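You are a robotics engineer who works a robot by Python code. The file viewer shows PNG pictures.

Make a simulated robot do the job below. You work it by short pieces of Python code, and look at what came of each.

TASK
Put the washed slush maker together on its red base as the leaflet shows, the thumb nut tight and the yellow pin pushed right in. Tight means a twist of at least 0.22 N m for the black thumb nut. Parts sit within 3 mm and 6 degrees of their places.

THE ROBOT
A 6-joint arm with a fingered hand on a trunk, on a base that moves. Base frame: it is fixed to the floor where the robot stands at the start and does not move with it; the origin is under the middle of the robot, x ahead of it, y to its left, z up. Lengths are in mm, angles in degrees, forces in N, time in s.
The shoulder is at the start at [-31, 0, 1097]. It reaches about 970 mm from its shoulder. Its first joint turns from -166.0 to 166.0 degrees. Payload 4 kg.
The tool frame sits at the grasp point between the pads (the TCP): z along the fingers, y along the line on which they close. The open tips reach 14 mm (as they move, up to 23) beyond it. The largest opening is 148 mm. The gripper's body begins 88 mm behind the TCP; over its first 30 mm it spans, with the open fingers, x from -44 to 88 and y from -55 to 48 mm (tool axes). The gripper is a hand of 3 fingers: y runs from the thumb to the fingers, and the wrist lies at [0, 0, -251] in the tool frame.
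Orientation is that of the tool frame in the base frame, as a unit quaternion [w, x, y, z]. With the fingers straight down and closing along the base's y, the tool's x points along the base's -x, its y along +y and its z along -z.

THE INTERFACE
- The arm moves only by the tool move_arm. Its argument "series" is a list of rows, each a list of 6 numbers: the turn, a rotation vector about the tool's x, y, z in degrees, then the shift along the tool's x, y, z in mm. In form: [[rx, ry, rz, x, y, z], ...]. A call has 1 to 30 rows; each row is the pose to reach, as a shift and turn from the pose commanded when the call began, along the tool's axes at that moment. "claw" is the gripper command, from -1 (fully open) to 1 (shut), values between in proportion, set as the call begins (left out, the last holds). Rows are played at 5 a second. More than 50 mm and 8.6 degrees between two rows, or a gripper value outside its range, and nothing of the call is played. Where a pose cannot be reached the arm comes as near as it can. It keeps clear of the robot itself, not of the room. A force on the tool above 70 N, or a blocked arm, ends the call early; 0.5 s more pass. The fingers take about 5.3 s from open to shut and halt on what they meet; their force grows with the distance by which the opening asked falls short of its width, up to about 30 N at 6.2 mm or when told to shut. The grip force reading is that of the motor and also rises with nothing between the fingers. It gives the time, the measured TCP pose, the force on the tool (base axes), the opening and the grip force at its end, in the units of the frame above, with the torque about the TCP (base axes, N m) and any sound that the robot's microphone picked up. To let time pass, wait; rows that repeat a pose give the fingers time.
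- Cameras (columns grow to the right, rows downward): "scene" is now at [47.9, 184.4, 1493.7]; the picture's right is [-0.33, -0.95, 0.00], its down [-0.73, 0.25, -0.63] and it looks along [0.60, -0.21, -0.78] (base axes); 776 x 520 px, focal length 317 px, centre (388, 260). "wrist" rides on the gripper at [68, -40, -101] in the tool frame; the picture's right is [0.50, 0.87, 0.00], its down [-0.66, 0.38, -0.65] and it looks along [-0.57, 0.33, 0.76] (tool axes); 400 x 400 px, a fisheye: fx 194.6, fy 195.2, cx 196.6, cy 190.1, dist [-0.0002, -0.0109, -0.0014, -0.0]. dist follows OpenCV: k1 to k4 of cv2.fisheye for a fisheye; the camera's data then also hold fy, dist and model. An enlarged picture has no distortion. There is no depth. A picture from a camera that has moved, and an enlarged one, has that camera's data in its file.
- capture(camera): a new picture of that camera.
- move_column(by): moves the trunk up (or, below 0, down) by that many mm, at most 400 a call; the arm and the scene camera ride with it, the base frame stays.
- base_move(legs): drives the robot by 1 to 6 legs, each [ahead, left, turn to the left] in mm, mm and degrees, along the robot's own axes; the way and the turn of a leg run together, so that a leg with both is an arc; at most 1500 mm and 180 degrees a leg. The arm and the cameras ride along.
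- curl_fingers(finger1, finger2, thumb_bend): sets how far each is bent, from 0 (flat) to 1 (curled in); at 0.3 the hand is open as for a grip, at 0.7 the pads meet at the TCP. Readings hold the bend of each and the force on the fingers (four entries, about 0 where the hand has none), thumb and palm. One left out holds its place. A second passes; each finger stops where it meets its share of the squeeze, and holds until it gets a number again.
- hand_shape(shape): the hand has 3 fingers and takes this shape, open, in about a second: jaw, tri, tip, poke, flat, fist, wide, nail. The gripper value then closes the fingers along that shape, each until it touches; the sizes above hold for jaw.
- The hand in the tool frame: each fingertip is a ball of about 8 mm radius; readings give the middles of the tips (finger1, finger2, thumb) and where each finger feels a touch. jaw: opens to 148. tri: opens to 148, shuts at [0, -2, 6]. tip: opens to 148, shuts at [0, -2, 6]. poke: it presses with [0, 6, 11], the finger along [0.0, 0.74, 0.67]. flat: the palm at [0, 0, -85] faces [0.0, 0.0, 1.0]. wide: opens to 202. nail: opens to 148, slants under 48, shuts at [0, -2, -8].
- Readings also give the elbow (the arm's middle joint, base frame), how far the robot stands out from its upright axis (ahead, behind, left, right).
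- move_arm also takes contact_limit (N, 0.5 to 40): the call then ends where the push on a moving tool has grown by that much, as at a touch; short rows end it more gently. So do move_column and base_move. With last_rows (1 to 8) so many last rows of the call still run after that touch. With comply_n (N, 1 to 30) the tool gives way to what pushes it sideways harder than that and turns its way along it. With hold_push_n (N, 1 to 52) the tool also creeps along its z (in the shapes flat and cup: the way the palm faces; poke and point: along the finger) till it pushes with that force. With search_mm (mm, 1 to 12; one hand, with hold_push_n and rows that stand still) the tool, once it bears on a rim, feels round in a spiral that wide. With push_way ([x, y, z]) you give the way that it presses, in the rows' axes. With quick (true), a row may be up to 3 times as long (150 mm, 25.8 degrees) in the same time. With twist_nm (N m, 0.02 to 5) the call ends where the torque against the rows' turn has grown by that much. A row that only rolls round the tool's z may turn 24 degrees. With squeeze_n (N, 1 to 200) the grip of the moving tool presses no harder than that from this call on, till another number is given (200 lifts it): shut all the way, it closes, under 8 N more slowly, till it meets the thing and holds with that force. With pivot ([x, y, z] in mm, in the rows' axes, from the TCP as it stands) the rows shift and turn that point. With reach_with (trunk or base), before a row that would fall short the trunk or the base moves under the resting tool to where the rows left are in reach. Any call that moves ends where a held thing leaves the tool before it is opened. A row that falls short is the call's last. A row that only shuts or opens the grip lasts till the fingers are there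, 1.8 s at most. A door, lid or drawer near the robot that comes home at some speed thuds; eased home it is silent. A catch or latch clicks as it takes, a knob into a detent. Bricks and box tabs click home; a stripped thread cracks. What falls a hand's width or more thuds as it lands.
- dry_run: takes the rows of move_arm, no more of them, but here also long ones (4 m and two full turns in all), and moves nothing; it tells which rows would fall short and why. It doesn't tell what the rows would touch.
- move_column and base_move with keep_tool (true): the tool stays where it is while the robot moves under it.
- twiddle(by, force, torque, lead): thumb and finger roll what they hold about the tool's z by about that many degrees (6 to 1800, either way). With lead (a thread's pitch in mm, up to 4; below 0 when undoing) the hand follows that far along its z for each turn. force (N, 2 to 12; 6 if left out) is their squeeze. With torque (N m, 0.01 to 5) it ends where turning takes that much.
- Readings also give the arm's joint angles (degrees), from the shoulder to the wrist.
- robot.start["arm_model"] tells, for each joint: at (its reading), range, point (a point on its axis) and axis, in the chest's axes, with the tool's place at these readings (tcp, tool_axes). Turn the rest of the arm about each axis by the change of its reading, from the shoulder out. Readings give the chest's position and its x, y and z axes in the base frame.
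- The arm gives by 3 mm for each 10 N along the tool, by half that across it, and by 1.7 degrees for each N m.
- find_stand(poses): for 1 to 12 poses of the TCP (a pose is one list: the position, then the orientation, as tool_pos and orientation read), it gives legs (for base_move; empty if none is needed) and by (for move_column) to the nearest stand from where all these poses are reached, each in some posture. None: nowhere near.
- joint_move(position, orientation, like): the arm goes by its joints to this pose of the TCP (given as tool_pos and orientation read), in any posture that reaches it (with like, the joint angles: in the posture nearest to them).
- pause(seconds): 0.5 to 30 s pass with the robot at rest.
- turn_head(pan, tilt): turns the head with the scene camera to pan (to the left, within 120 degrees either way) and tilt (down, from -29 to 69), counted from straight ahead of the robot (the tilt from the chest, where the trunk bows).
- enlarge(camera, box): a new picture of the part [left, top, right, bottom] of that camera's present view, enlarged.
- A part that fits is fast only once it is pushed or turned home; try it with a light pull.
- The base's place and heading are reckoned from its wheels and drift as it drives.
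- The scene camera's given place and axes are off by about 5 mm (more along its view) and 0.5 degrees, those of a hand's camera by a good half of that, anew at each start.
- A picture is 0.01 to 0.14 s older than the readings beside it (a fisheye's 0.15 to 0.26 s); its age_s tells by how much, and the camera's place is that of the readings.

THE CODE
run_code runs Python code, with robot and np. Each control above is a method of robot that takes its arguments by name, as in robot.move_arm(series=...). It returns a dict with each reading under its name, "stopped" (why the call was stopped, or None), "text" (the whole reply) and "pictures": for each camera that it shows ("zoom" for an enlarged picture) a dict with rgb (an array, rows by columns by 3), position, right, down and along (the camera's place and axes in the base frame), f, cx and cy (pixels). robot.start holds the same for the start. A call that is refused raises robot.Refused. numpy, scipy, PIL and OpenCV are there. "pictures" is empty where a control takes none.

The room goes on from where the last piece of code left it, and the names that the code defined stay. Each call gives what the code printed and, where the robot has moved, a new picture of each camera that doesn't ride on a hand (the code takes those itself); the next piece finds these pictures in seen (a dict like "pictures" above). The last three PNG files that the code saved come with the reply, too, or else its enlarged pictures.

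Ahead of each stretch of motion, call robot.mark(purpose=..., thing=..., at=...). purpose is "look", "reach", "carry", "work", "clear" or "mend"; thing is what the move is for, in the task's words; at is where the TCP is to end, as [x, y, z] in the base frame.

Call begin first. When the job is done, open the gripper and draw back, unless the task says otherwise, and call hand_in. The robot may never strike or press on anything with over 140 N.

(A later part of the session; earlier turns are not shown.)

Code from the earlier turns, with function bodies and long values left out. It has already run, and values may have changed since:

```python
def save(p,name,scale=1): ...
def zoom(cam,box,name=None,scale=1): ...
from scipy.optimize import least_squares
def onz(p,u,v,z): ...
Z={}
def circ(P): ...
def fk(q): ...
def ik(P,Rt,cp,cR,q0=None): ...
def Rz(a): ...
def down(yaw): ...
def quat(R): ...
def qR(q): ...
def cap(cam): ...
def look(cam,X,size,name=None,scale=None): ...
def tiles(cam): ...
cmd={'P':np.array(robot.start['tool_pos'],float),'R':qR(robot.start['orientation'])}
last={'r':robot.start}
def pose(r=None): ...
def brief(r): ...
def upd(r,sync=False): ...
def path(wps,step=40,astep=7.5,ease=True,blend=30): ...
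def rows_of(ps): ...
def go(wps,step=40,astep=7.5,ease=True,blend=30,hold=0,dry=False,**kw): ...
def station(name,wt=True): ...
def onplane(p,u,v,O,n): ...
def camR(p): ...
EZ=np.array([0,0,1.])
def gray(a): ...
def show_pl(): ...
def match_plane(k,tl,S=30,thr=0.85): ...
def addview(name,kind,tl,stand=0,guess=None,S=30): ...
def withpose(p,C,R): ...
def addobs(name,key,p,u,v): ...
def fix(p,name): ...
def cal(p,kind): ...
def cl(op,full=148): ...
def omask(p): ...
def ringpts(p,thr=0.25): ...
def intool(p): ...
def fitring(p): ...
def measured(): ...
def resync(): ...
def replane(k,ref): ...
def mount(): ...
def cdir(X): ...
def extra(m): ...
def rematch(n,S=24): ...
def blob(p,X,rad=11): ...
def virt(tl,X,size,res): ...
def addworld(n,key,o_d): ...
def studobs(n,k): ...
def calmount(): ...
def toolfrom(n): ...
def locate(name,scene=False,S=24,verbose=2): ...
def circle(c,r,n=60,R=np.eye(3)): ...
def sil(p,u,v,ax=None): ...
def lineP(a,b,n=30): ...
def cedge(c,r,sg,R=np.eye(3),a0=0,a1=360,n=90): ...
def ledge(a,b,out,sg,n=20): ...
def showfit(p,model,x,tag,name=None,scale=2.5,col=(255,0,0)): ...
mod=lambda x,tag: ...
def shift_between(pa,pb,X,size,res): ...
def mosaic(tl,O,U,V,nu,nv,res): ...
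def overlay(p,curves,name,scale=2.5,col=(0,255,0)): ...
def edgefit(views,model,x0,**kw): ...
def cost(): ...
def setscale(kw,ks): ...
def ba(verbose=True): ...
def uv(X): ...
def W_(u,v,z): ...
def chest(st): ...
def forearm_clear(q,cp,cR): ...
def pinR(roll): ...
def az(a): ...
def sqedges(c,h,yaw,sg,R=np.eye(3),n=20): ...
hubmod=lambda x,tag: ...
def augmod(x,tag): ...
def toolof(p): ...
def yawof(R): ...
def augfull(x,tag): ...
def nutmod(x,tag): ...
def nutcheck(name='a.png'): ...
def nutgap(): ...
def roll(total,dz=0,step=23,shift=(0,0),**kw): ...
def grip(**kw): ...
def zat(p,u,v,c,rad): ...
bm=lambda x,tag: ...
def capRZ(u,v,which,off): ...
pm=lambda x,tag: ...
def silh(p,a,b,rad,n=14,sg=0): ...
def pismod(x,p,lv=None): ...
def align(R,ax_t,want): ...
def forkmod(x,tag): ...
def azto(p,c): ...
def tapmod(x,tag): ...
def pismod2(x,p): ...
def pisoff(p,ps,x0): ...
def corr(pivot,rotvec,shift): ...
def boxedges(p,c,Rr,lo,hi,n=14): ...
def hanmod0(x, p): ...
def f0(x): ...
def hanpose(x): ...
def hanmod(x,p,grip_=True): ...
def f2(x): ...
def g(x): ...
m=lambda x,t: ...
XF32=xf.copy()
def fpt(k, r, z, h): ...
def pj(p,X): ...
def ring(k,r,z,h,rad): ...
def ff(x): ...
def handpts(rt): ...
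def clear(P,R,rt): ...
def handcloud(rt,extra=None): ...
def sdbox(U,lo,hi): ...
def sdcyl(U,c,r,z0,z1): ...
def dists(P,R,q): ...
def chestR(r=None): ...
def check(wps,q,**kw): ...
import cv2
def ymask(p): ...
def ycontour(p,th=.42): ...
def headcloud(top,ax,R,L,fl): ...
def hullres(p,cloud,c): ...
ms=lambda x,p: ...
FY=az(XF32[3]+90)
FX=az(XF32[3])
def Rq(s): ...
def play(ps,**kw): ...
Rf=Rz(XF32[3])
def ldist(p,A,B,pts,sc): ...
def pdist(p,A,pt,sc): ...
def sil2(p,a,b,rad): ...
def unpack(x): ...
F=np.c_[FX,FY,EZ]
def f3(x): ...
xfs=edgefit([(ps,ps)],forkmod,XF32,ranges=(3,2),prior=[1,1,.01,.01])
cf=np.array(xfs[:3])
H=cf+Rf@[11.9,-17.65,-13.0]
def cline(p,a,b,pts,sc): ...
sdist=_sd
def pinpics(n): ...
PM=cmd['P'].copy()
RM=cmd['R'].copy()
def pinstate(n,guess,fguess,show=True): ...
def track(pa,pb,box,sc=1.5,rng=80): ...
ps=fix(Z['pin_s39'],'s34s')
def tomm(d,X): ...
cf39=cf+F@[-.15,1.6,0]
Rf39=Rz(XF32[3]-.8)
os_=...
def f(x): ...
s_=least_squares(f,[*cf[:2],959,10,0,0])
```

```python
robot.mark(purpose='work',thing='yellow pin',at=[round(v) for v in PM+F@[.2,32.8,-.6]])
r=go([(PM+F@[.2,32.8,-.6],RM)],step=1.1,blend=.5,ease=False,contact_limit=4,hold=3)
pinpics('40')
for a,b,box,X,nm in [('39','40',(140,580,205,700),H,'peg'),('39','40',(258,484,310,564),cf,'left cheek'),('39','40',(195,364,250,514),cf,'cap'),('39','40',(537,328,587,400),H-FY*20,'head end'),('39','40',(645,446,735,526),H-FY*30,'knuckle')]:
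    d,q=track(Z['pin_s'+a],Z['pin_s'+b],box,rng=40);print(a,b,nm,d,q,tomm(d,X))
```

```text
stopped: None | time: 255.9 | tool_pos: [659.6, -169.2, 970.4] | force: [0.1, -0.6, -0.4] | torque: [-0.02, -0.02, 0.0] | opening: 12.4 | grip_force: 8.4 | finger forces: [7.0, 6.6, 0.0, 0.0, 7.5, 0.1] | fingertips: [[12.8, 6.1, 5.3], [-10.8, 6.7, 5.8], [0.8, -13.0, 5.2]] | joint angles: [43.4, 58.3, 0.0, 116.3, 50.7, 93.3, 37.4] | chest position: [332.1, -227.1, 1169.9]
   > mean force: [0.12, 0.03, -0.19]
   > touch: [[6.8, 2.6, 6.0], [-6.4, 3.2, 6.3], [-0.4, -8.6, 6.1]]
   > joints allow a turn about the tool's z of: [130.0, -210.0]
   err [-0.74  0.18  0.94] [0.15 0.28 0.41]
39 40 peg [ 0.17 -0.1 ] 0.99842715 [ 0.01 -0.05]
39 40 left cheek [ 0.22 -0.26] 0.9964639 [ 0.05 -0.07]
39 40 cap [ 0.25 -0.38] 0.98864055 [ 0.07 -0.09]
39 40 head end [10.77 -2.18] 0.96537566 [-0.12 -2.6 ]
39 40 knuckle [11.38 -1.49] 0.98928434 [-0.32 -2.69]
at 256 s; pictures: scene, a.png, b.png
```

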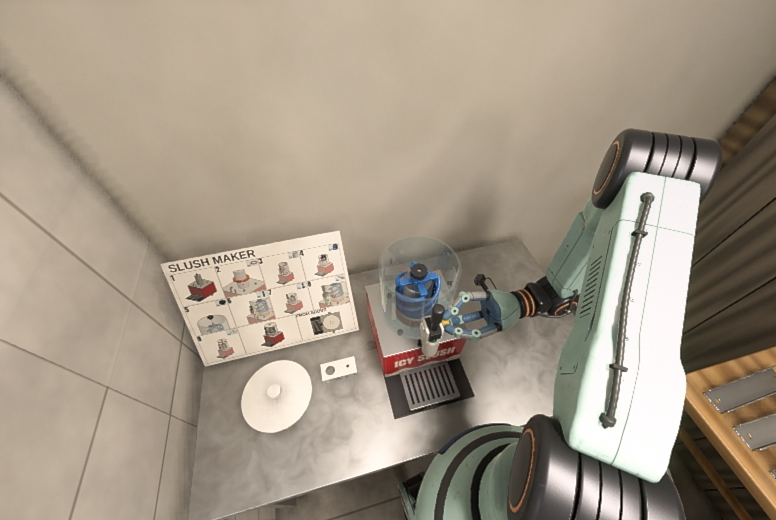

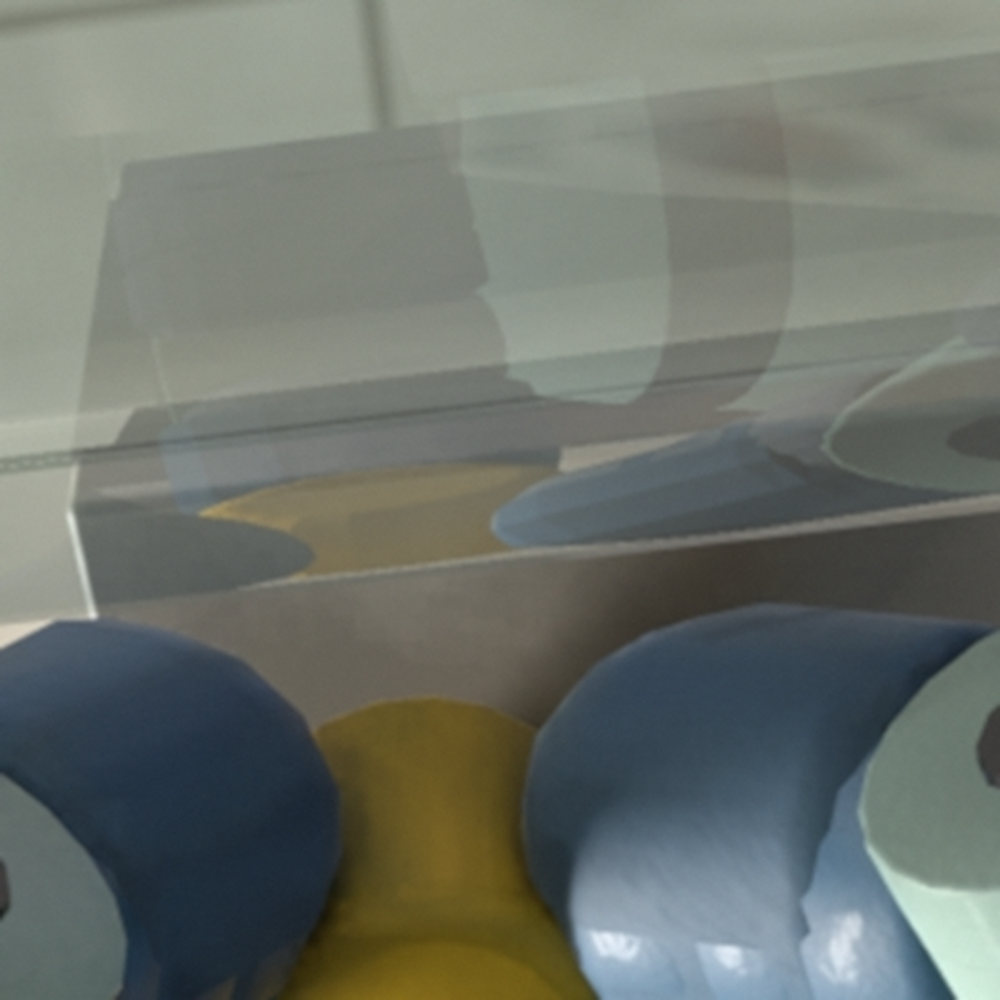

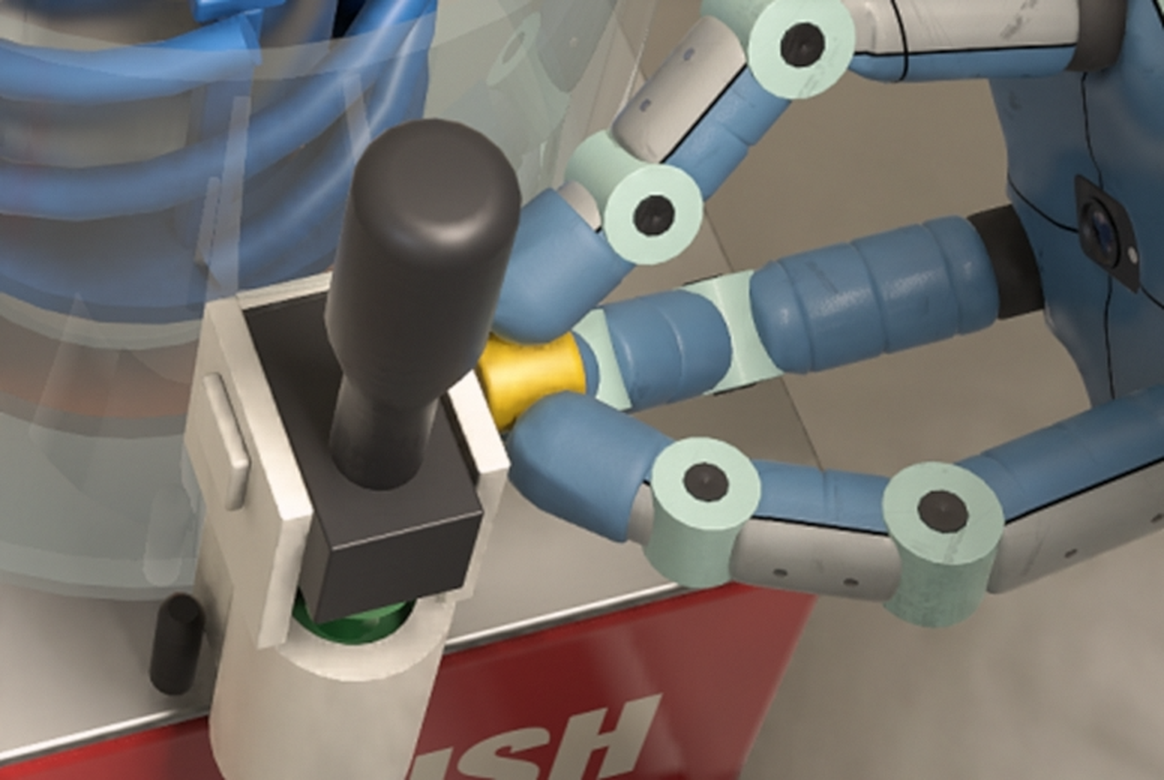

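```python
s=cap('scene')
zoom('scene',[312,274,356,312],'a.png',1.7)
zoom('scene',[276,282,320,320],'b.png',1.7)
Z['peg_s40']=look('scene',W_(-97,10,895),60,'c.png',1.5)
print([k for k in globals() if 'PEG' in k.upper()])
```

```text
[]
at 256 s; pictures: a.png, b.png, c.png
```

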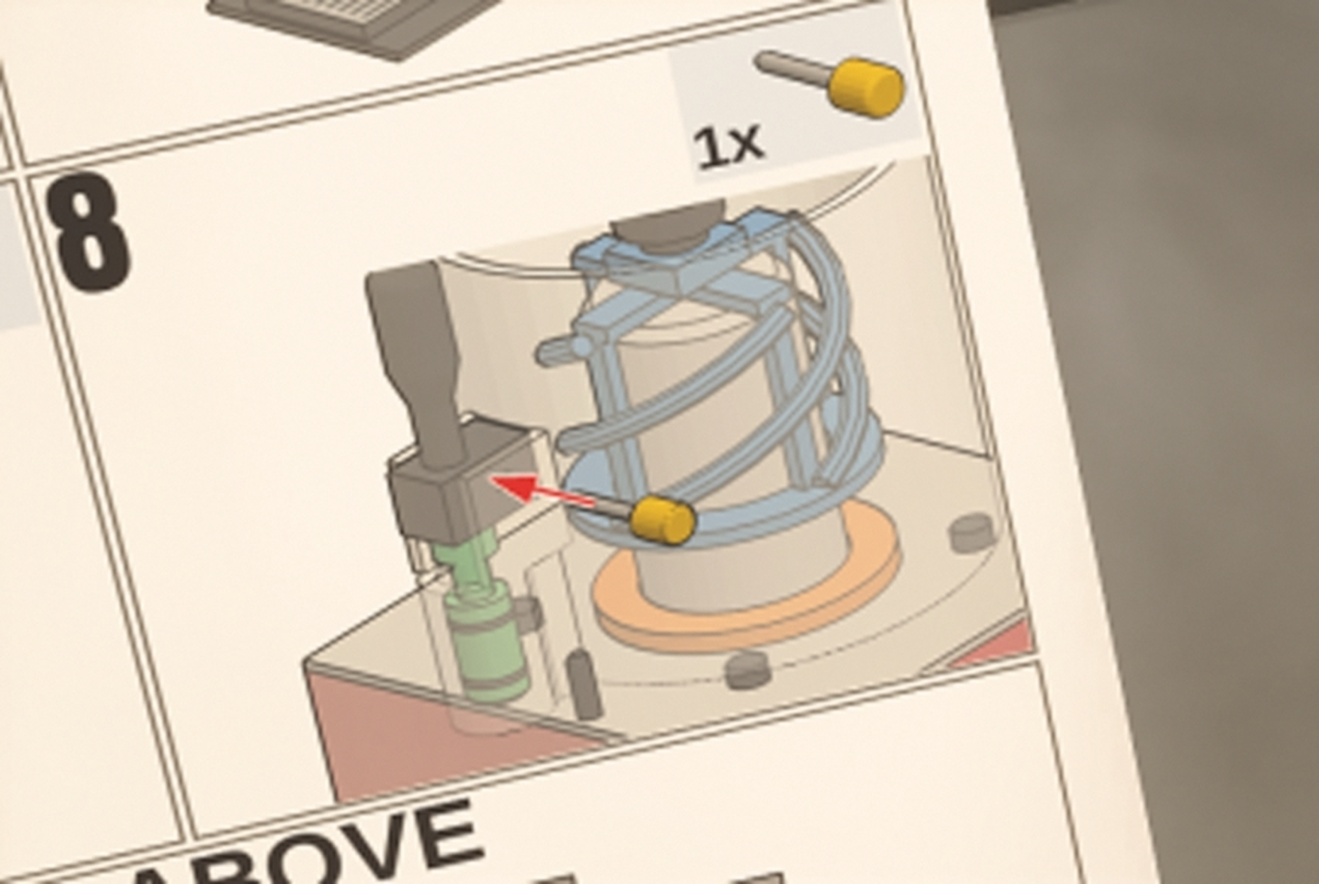

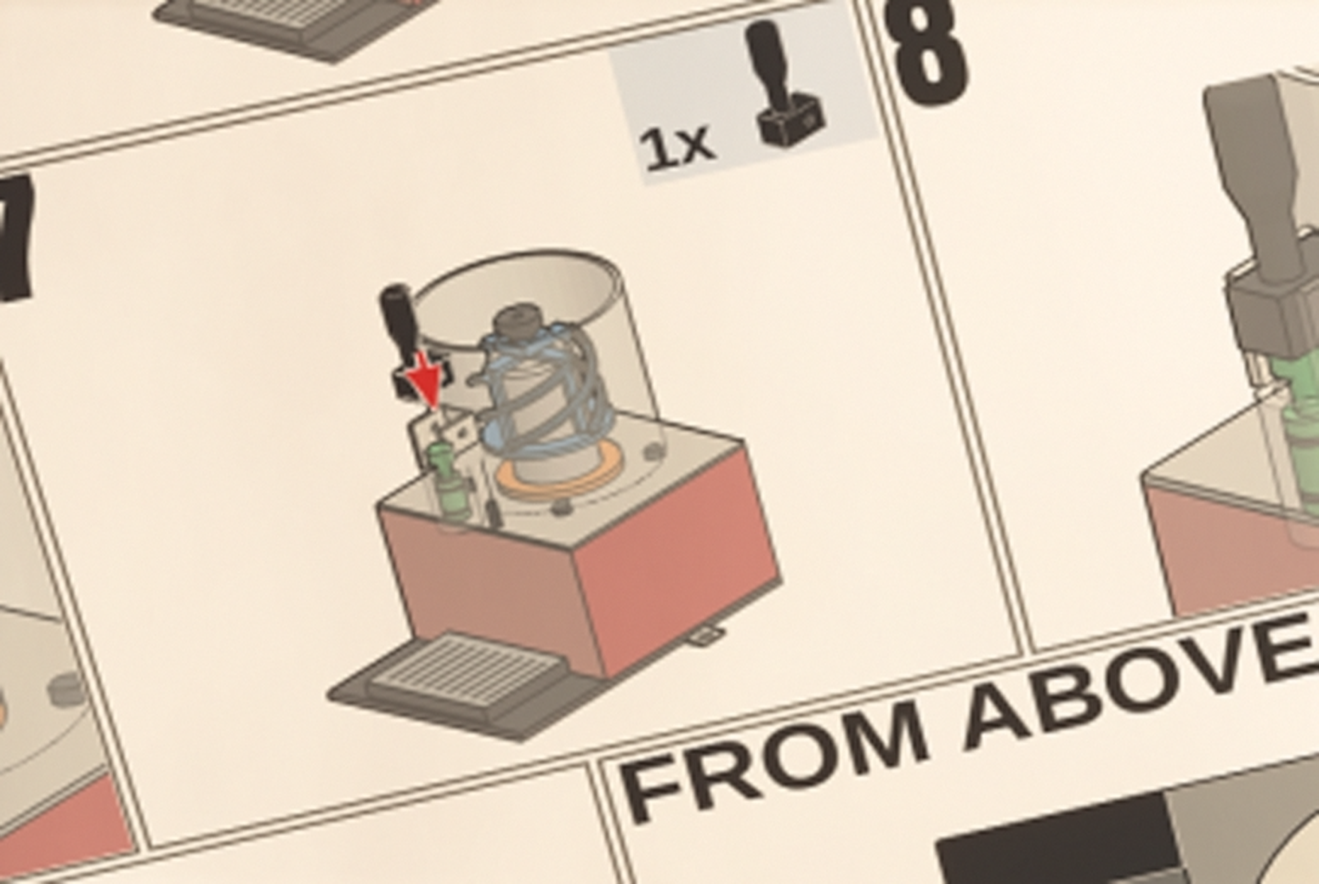

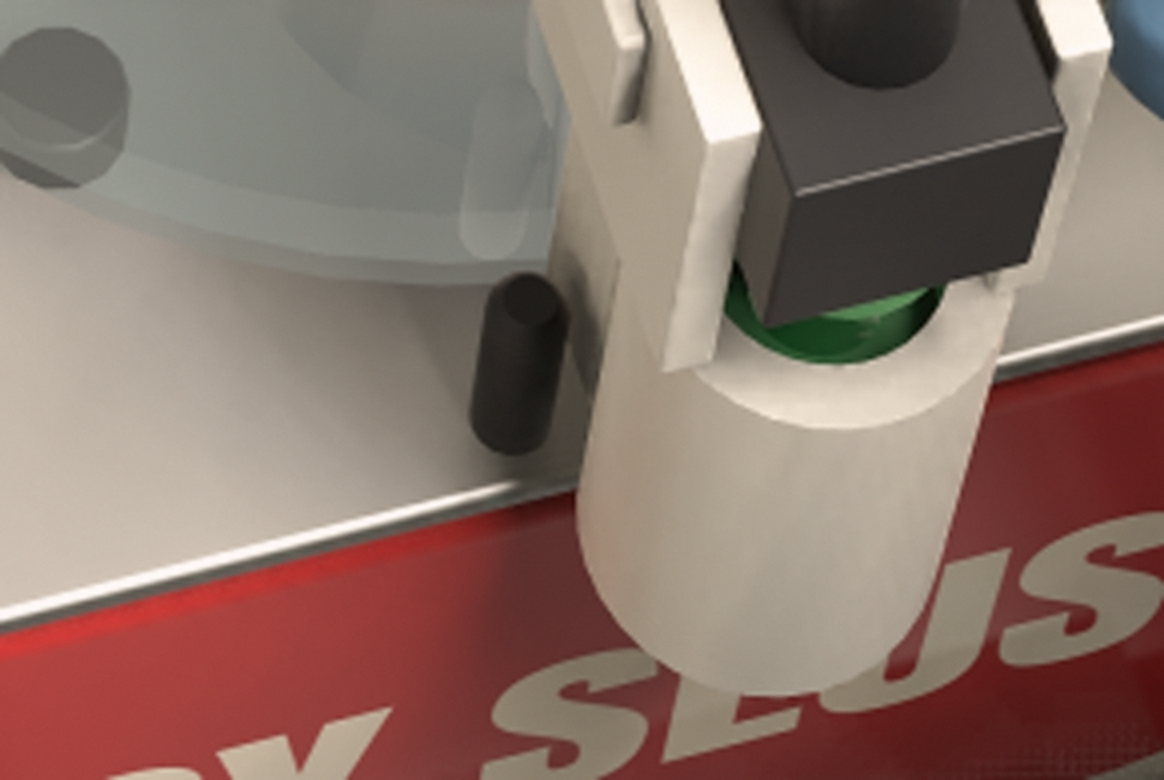

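```python
robot.mark(purpose='work',thing='yellow pin',at=[round(v) for v in PM+F@[.2,39,-.6]])
r=go([(PM+F@[.2,41,-.6],RM)],step=0.8,blend=.5,ease=False,contact_limit=4,hold=3)
print(r['text'])
print('travel',F.T@(pose(r)[0]-PM),'force',F.T@np.array(r.get('mean force',r['force'])))
pinpics('41')
def tr(b,a='39'):
  for box,X,nm in [((140,580,205,700),H,'peg'),((258,484,310,564),cf,'left cheek'),((195,364,250,514),cf,'cap'),((537,328,587,400),H-FY*20,'head end'),((645,446,735,526),H-FY*30,'knuckle'),((350,110,530,260),cf+[0,0,70],'handle top'),((200,690,260,775),cf-[0,0,100],'tap foot')]:
    try:
        d,q=track(Z['pin_s'+a],Z['pin_s'+b],box,rng=40);print(a,b,nm,d,round(q,2),tomm(d,X))
    except Exception as e: print(nm,'no')
tr('41')
```

```text
stopped: stopped in row 10: the force on the tool changed by as much as was asked; the commanded pose now lies on the row's line, as far along as the tool got | time: 258.4 | tool_pos: [659.8, -164.8, 969.8] | force: [1.2, -2.1, 0.1] | torque: [-0.02, -0.01, 0.01] | opening: 12.4 | grip_force: 7.8 | finger forces: [7.0, 7.4, 0.0, 0.1, 8.4, 0.0] | fingertips: [[10.7, 5.0, 5.5], [-10.8, 6.7, 5.8], [0.8, -13.0, 5.2]] | joint angles: [42.9, 58.2, 0.0, 116.8, 51.2, 93.0, 37.1] | chest position: [332.1, -227.2, 1169.9]
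   > touch: [[6.4, 3.6, 5.7], [-6.7, 2.2, 5.6], [-0.1, -9.3, 6.5]]
   > joints allow a turn about the tool's z of: [130.0, -210.0]
   > stopped in row 10: the force on the tool changed by as much as was asked; the commanded pose now lies on the row's line, as far along as the tool got
   err [0. 0. 0.] [0. 0. 0.]
time: 258.4
tool_pos: [659.8, -164.8, 969.8]
orientation: [-0.642, 0.692, -0.158, -0.291]
force: [1.2, -2.1, 0.1]
torque: [-0.02, -0.01, 0.01]
opening: 12.4
grip_force: 7.8
shape: tip
bend: [0.67, 0.68, 0.66]
finger forces: [7.0, 7.4, 0.0, 0.1, 8.4, 0.0]
fingertips: [[10.7, 5.0, 5.5], [-10.8, 6.7, 5.8], [0.8, -13.0, 5.2]]
touch: [[6.4, 3.6, 5.7], [-6.7, 2.2, 5.6], [-0.1, -9.3, 6.5]]
joint angles: [42.9, 58.2, 0.0, 116.8, 51.2, 93.0, 37.1]
elbow: [671.5, -371.9, 1313.7]
joints allow a turn about the tool's z of: [130.0, -210.0]
trunk travel left (down, up): [-315.0, 2.0]
robot x, y, heading: [364.7, -216.2, 15.1]
stands out: [395.0, 260.0, 353.0, 332.0]
chest position: [332.1, -227.2, 1169.9]
chest axes: [[0.9617, 0.2648, -0.0703], [-0.2655, 0.9641, 0.0002], [0.0678, 0.0185, 0.9975]]
head pan, tilt: [-19.0, 51.0]
stopped in row 10: the force on the tool changed by as much as was asked; the commanded pose now lies on the row's line, as far along as the tool got
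travel [ 0.55 37.4  -0.26] force [ 0.77 -2.29  0.1 ]
39 41 peg [-0.59  0.29] 0.98 [-0.04  0.16]
39 41 left cheek [-9.89  0.7 ] 1.0 [0.41 2.18]
39 41 cap [-8.94  0.05] 0.97 [0.5  1.92]
39 41 head end [-8.16  0.69] 0.99 [0.32 1.88]
39 41 knuckle [-8.37  1.14] 0.99 [0.23 1.98]
39 41 handle top [-9.69  1.91] 0.97 [0.1  2.06]
39 41 tap foot [-8.13  1.88] 0.99 [0.06 2.13]
at 258 s; pictures: scene, a.png, b.png
```

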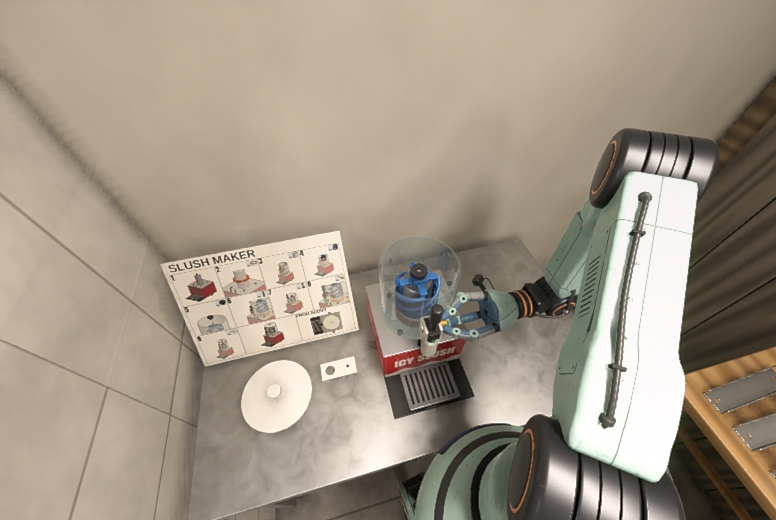

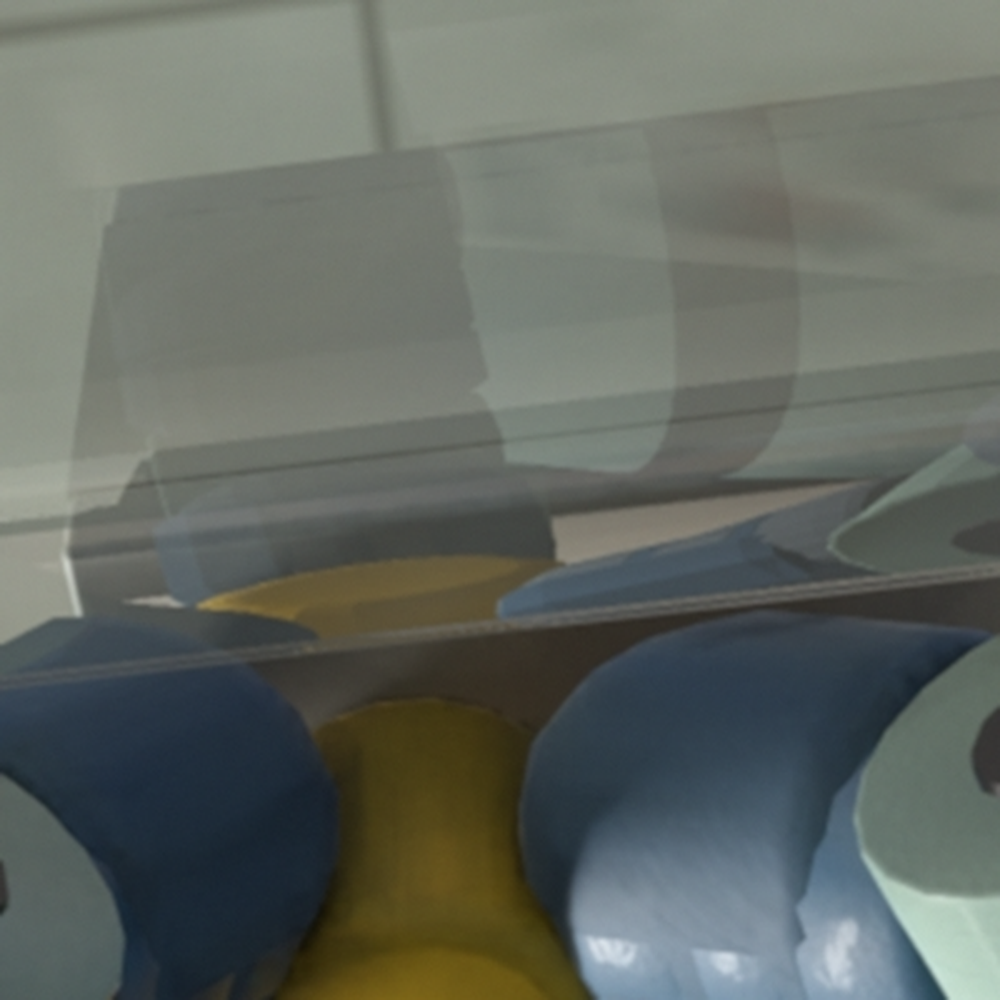

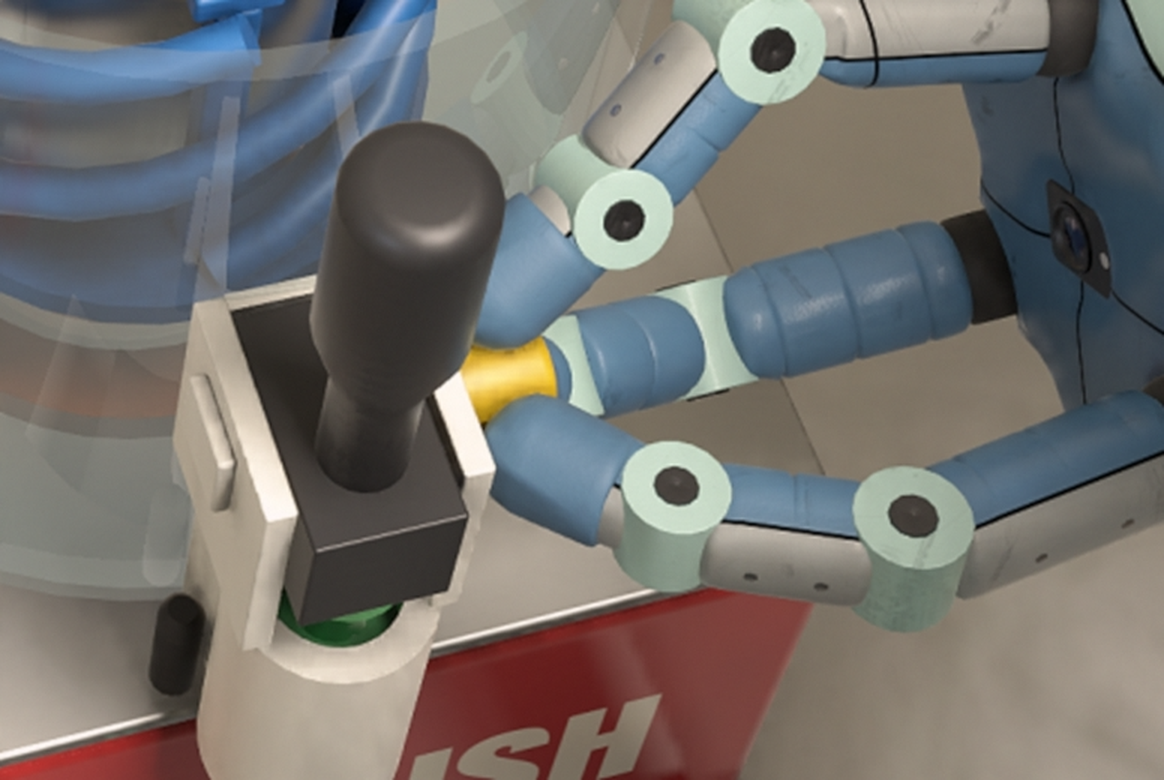

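```python
cmd['R']=RM;PA=cmd['P'].copy()
r=go([(PA+FY*2.5,RM)],step=0.65,blend=.3,ease=False,hold=3)
print(r['text'][-300:])
print('force',F.T@np.array(r.get('mean force',r['force'])))
pinpics('42');tr('42')
```

```text
stopped: None | time: 259.8 | tool_pos: [658.9, -163.1, 970.4] | force: [1.4, -6.5, 1.3] | torque: [-0.02, -0.02, 0.02] | opening: 12.4 | grip_force: 8.3 | finger forces: [7.5, 7.6, 0.0, 0.1, 9.2, 0.1] | fingertips: [[10.7, 5.0, 5.5], [-11.4, 5.1, 6.0], [0.8, -13.0, 5.2]] | joint angles: [42.8, 58.0, 0.0, 117.1, 51.4, 92.9, 37.0] | chest position: [332.2, -227.1, 1169.8]
   > mean force: [1.29, -5.67, 0.58]
   > touch: [[7.0, 3.2, 6.1], [-6.6, 3.0, 6.2], [0.8, -8.9, 6.0]]
   > joints allow a turn about the tool's z of: [130.0, -200.0]
   err [-0.42 -0.75  0.6 ] [0.22 0.31 0.39]
, -200.0]
trunk travel left (down, up): [-315.0, 2.0]
robot x, y, heading: [364.7, -216.2, 15.1]
stands out: [395.0, 260.0, 352.0, 331.0]
chest position: [332.2, -227.1, 1169.8]
chest axes: [[0.9618, 0.2648, -0.0702], [-0.2654, 0.9641, 0.0006], [0.0679, 0.0181, 0.9975]]
head pan, tilt: [-19.0, 51.0]
force [ 0.17 -5.81  0.58]
39 42 peg [-2.32  0.58] 0.98 [0.   0.57]
39 42 left cheek [-14.27   2.18] 0.99 [0.32 3.25]
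39 42 cap [-13.2    1.23] 0.95 [0.48 2.94]
39 42 head end [-12.87   0.9 ] 0.98 [0.55 2.95]
39 42 knuckle [-13.98   1.88] 1.0 [0.39 3.3 ]
39 42 handle top [-16.69   3.12] 0.95 [0.2  3.53]
39 42 tap foot [-9.78  1.71] 0.99 [0.21 2.51]
at 260 s; pictures: scene, a.png, b.png
```

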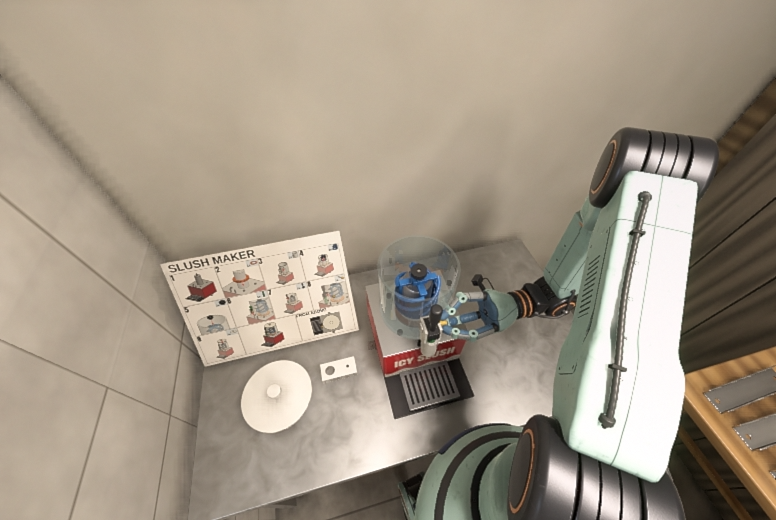

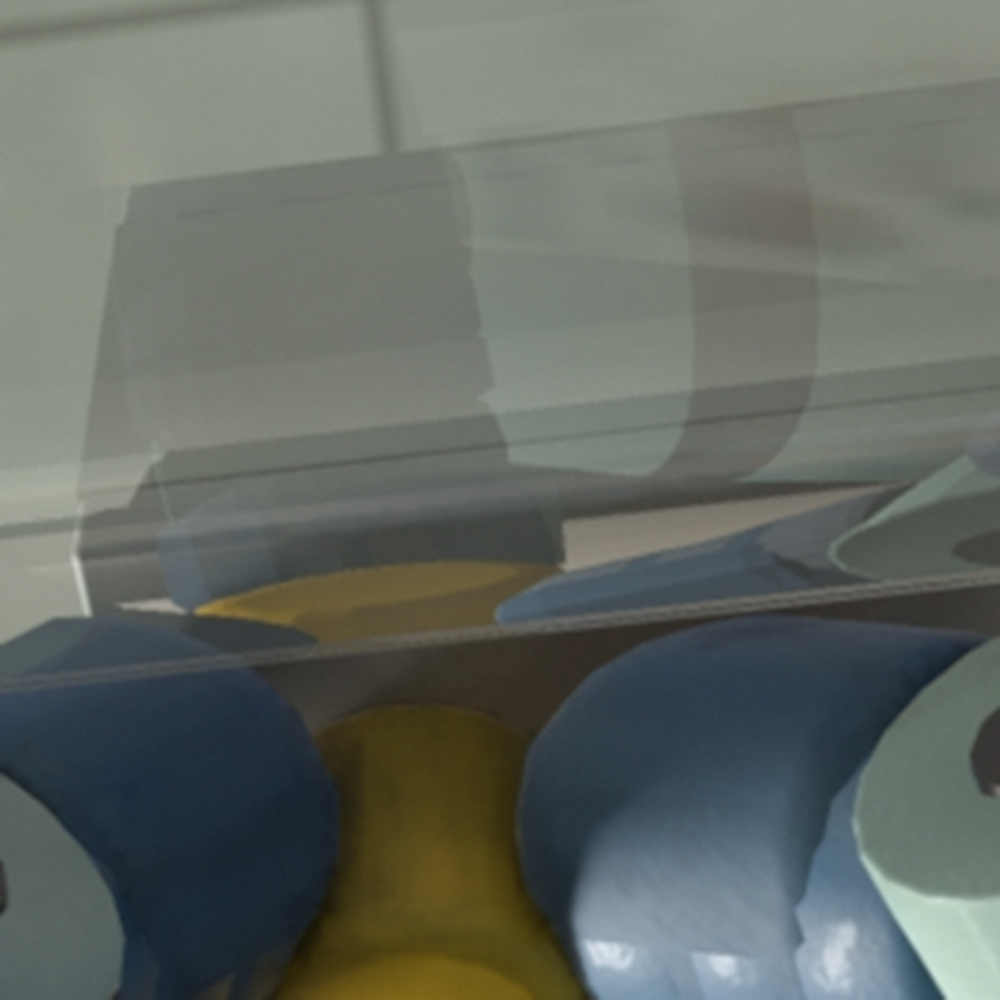

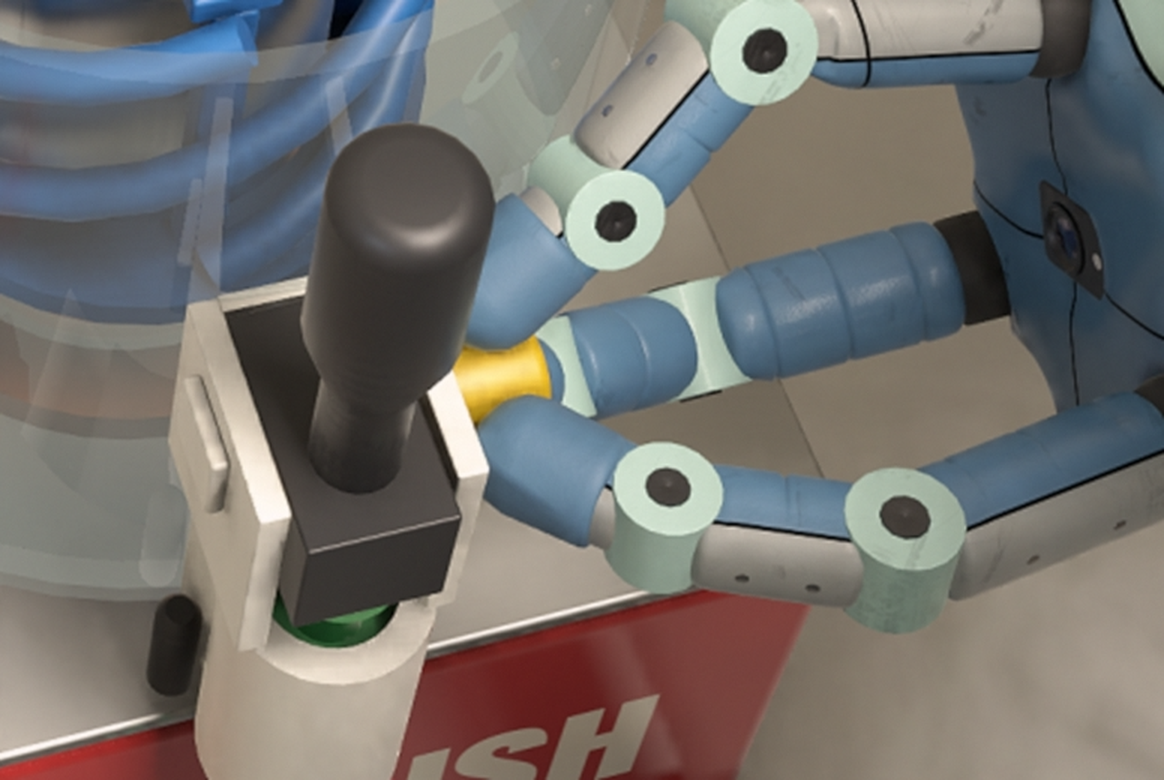

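```python
pa=fix(Z['han_h4'],'s32w');pb=fix(Z['han_s4'],'s32s');pc=fix(Z['han_h2'],'s30w')
for z in (896,898,900,902):
    Rr_=uv(onz(pa,331/2.5,176/2.5,z));Ll=uv(onz(pb,381/1.5,535/1.5,z));print(z,Rr_,uv(onz(pc,339/2.5,175/2.5,z)),Ll,(Rr_+Ll)/2)
save(Z['tap_s29'],'a.png',1.5);save(Z['pegs_s8'],'b.png',1.5)
zoom('wrist',[262,110,332,180],'c.png',2.5)
```

```text
896 [-92.1  -18.48 896.  ] [-92.51 -18.75 896.  ] [-92.12  18.06 896.  ] [-92.11  -0.21 896.  ]
898 [-92.55 -18.9  898.  ] [-92.97 -19.11 898.  ] [-92.95  18.48 898.  ] [-92.75  -0.21 898.  ]
900 [-93.   -19.32 900.  ] [-93.42 -19.46 900.  ] [-93.78  18.9  900.  ] [-93.39  -0.21 900.  ]
902 [-93.44 -19.74 902.  ] [-93.87 -19.81 902.  ] [-94.61  19.32 902.  ] [-94.03  -0.21 902.  ]
at 260 s; pictures: a.png, b.png, c.png
```

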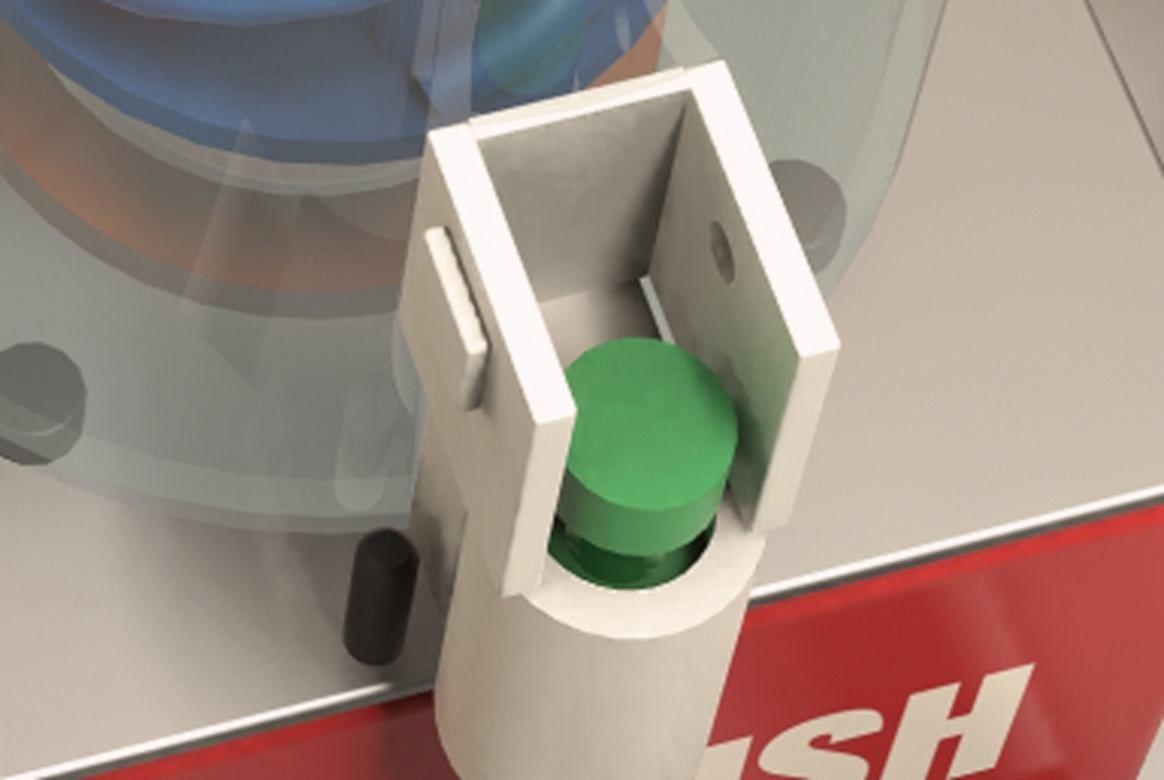

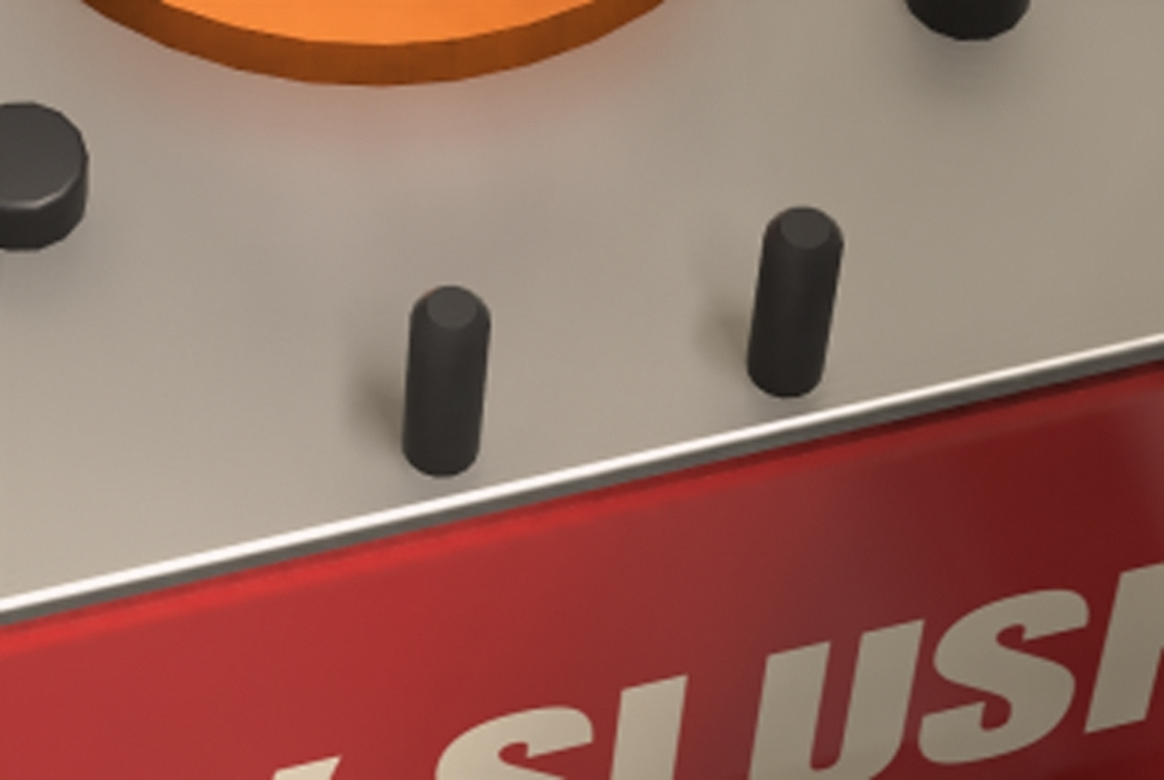

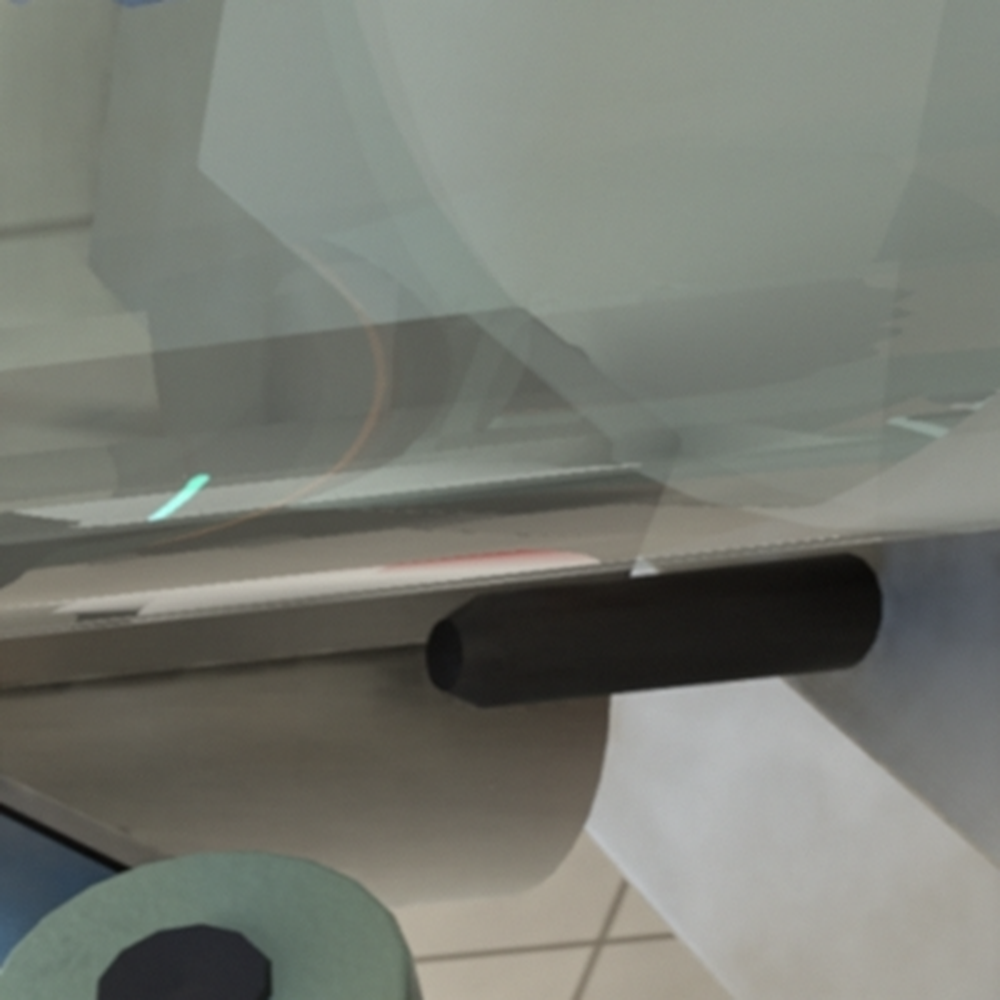

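```python
robot.mark(purpose='mend',thing='clear bowl',at=[round(v) for v in PA-FY*3])
r=go([(PA-FY*0.3+EZ*1,RM),(PA-FY*0.5+EZ*3.2,RM)],step=1.1,blend=.5,ease=False,hold=4)
print('force',F.T@np.array(r.get('mean force',r['force'])))
pinpics('43');tr('43')
```

```text
stopped: None | time: 261.7 | tool_pos: [659.5, -163.6, 973.2] | force: [1.3, -0.6, -3.6] | torque: [-0.08, 0.05, 0.0] | opening: 11.9 | grip_force: 7.4 | finger forces: [8.6, 7.1, 0.0, 0.0, 7.0, 0.1] | fingertips: [[10.7, 5.0, 5.5], [-11.6, 6.6, 5.9], [0.8, -13.0, 5.2]] | joint angles: [42.9, 57.6, 0.0, 117.1, 51.2, 93.2, 37.4] | chest position: [333.0, -227.6, 1170.1]
   > mean force: [0.51, -0.04, -3.93]
   > touch: [[7.5, 2.5, 6.7], [-5.7, 3.0, 5.5], [0.1, -8.2, 4.9]]
   > joints allow a turn about the tool's z of: [130.0, -210.0]
   err [-0.4   1.69  0.2 ] [0.11 0.12 0.26]
force [ 0.49 -0.14 -3.93]
39 43 peg [0.01 0.41] 0.98 [-0.1   0.03]
39 43 left cheek [-9.71 -7.05] 0.99 [2.18 1.49]
39 43 cap [-8.66 -7.08] 0.96 [2.12 1.27]
39 43 head end [-6.3  -7.52] 0.98 [2.18 0.68]
39 43 knuckle [-5.64 -7.88] 0.99 [2.23 0.49]
39 43 handle top [-12.2   -9.02] 0.93 [2.61 1.66]
39 43 tap foot [-6.43  1.29] 0.99 [0.09 1.67]
at 262 s; pictures: scene, a.png, b.png
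```

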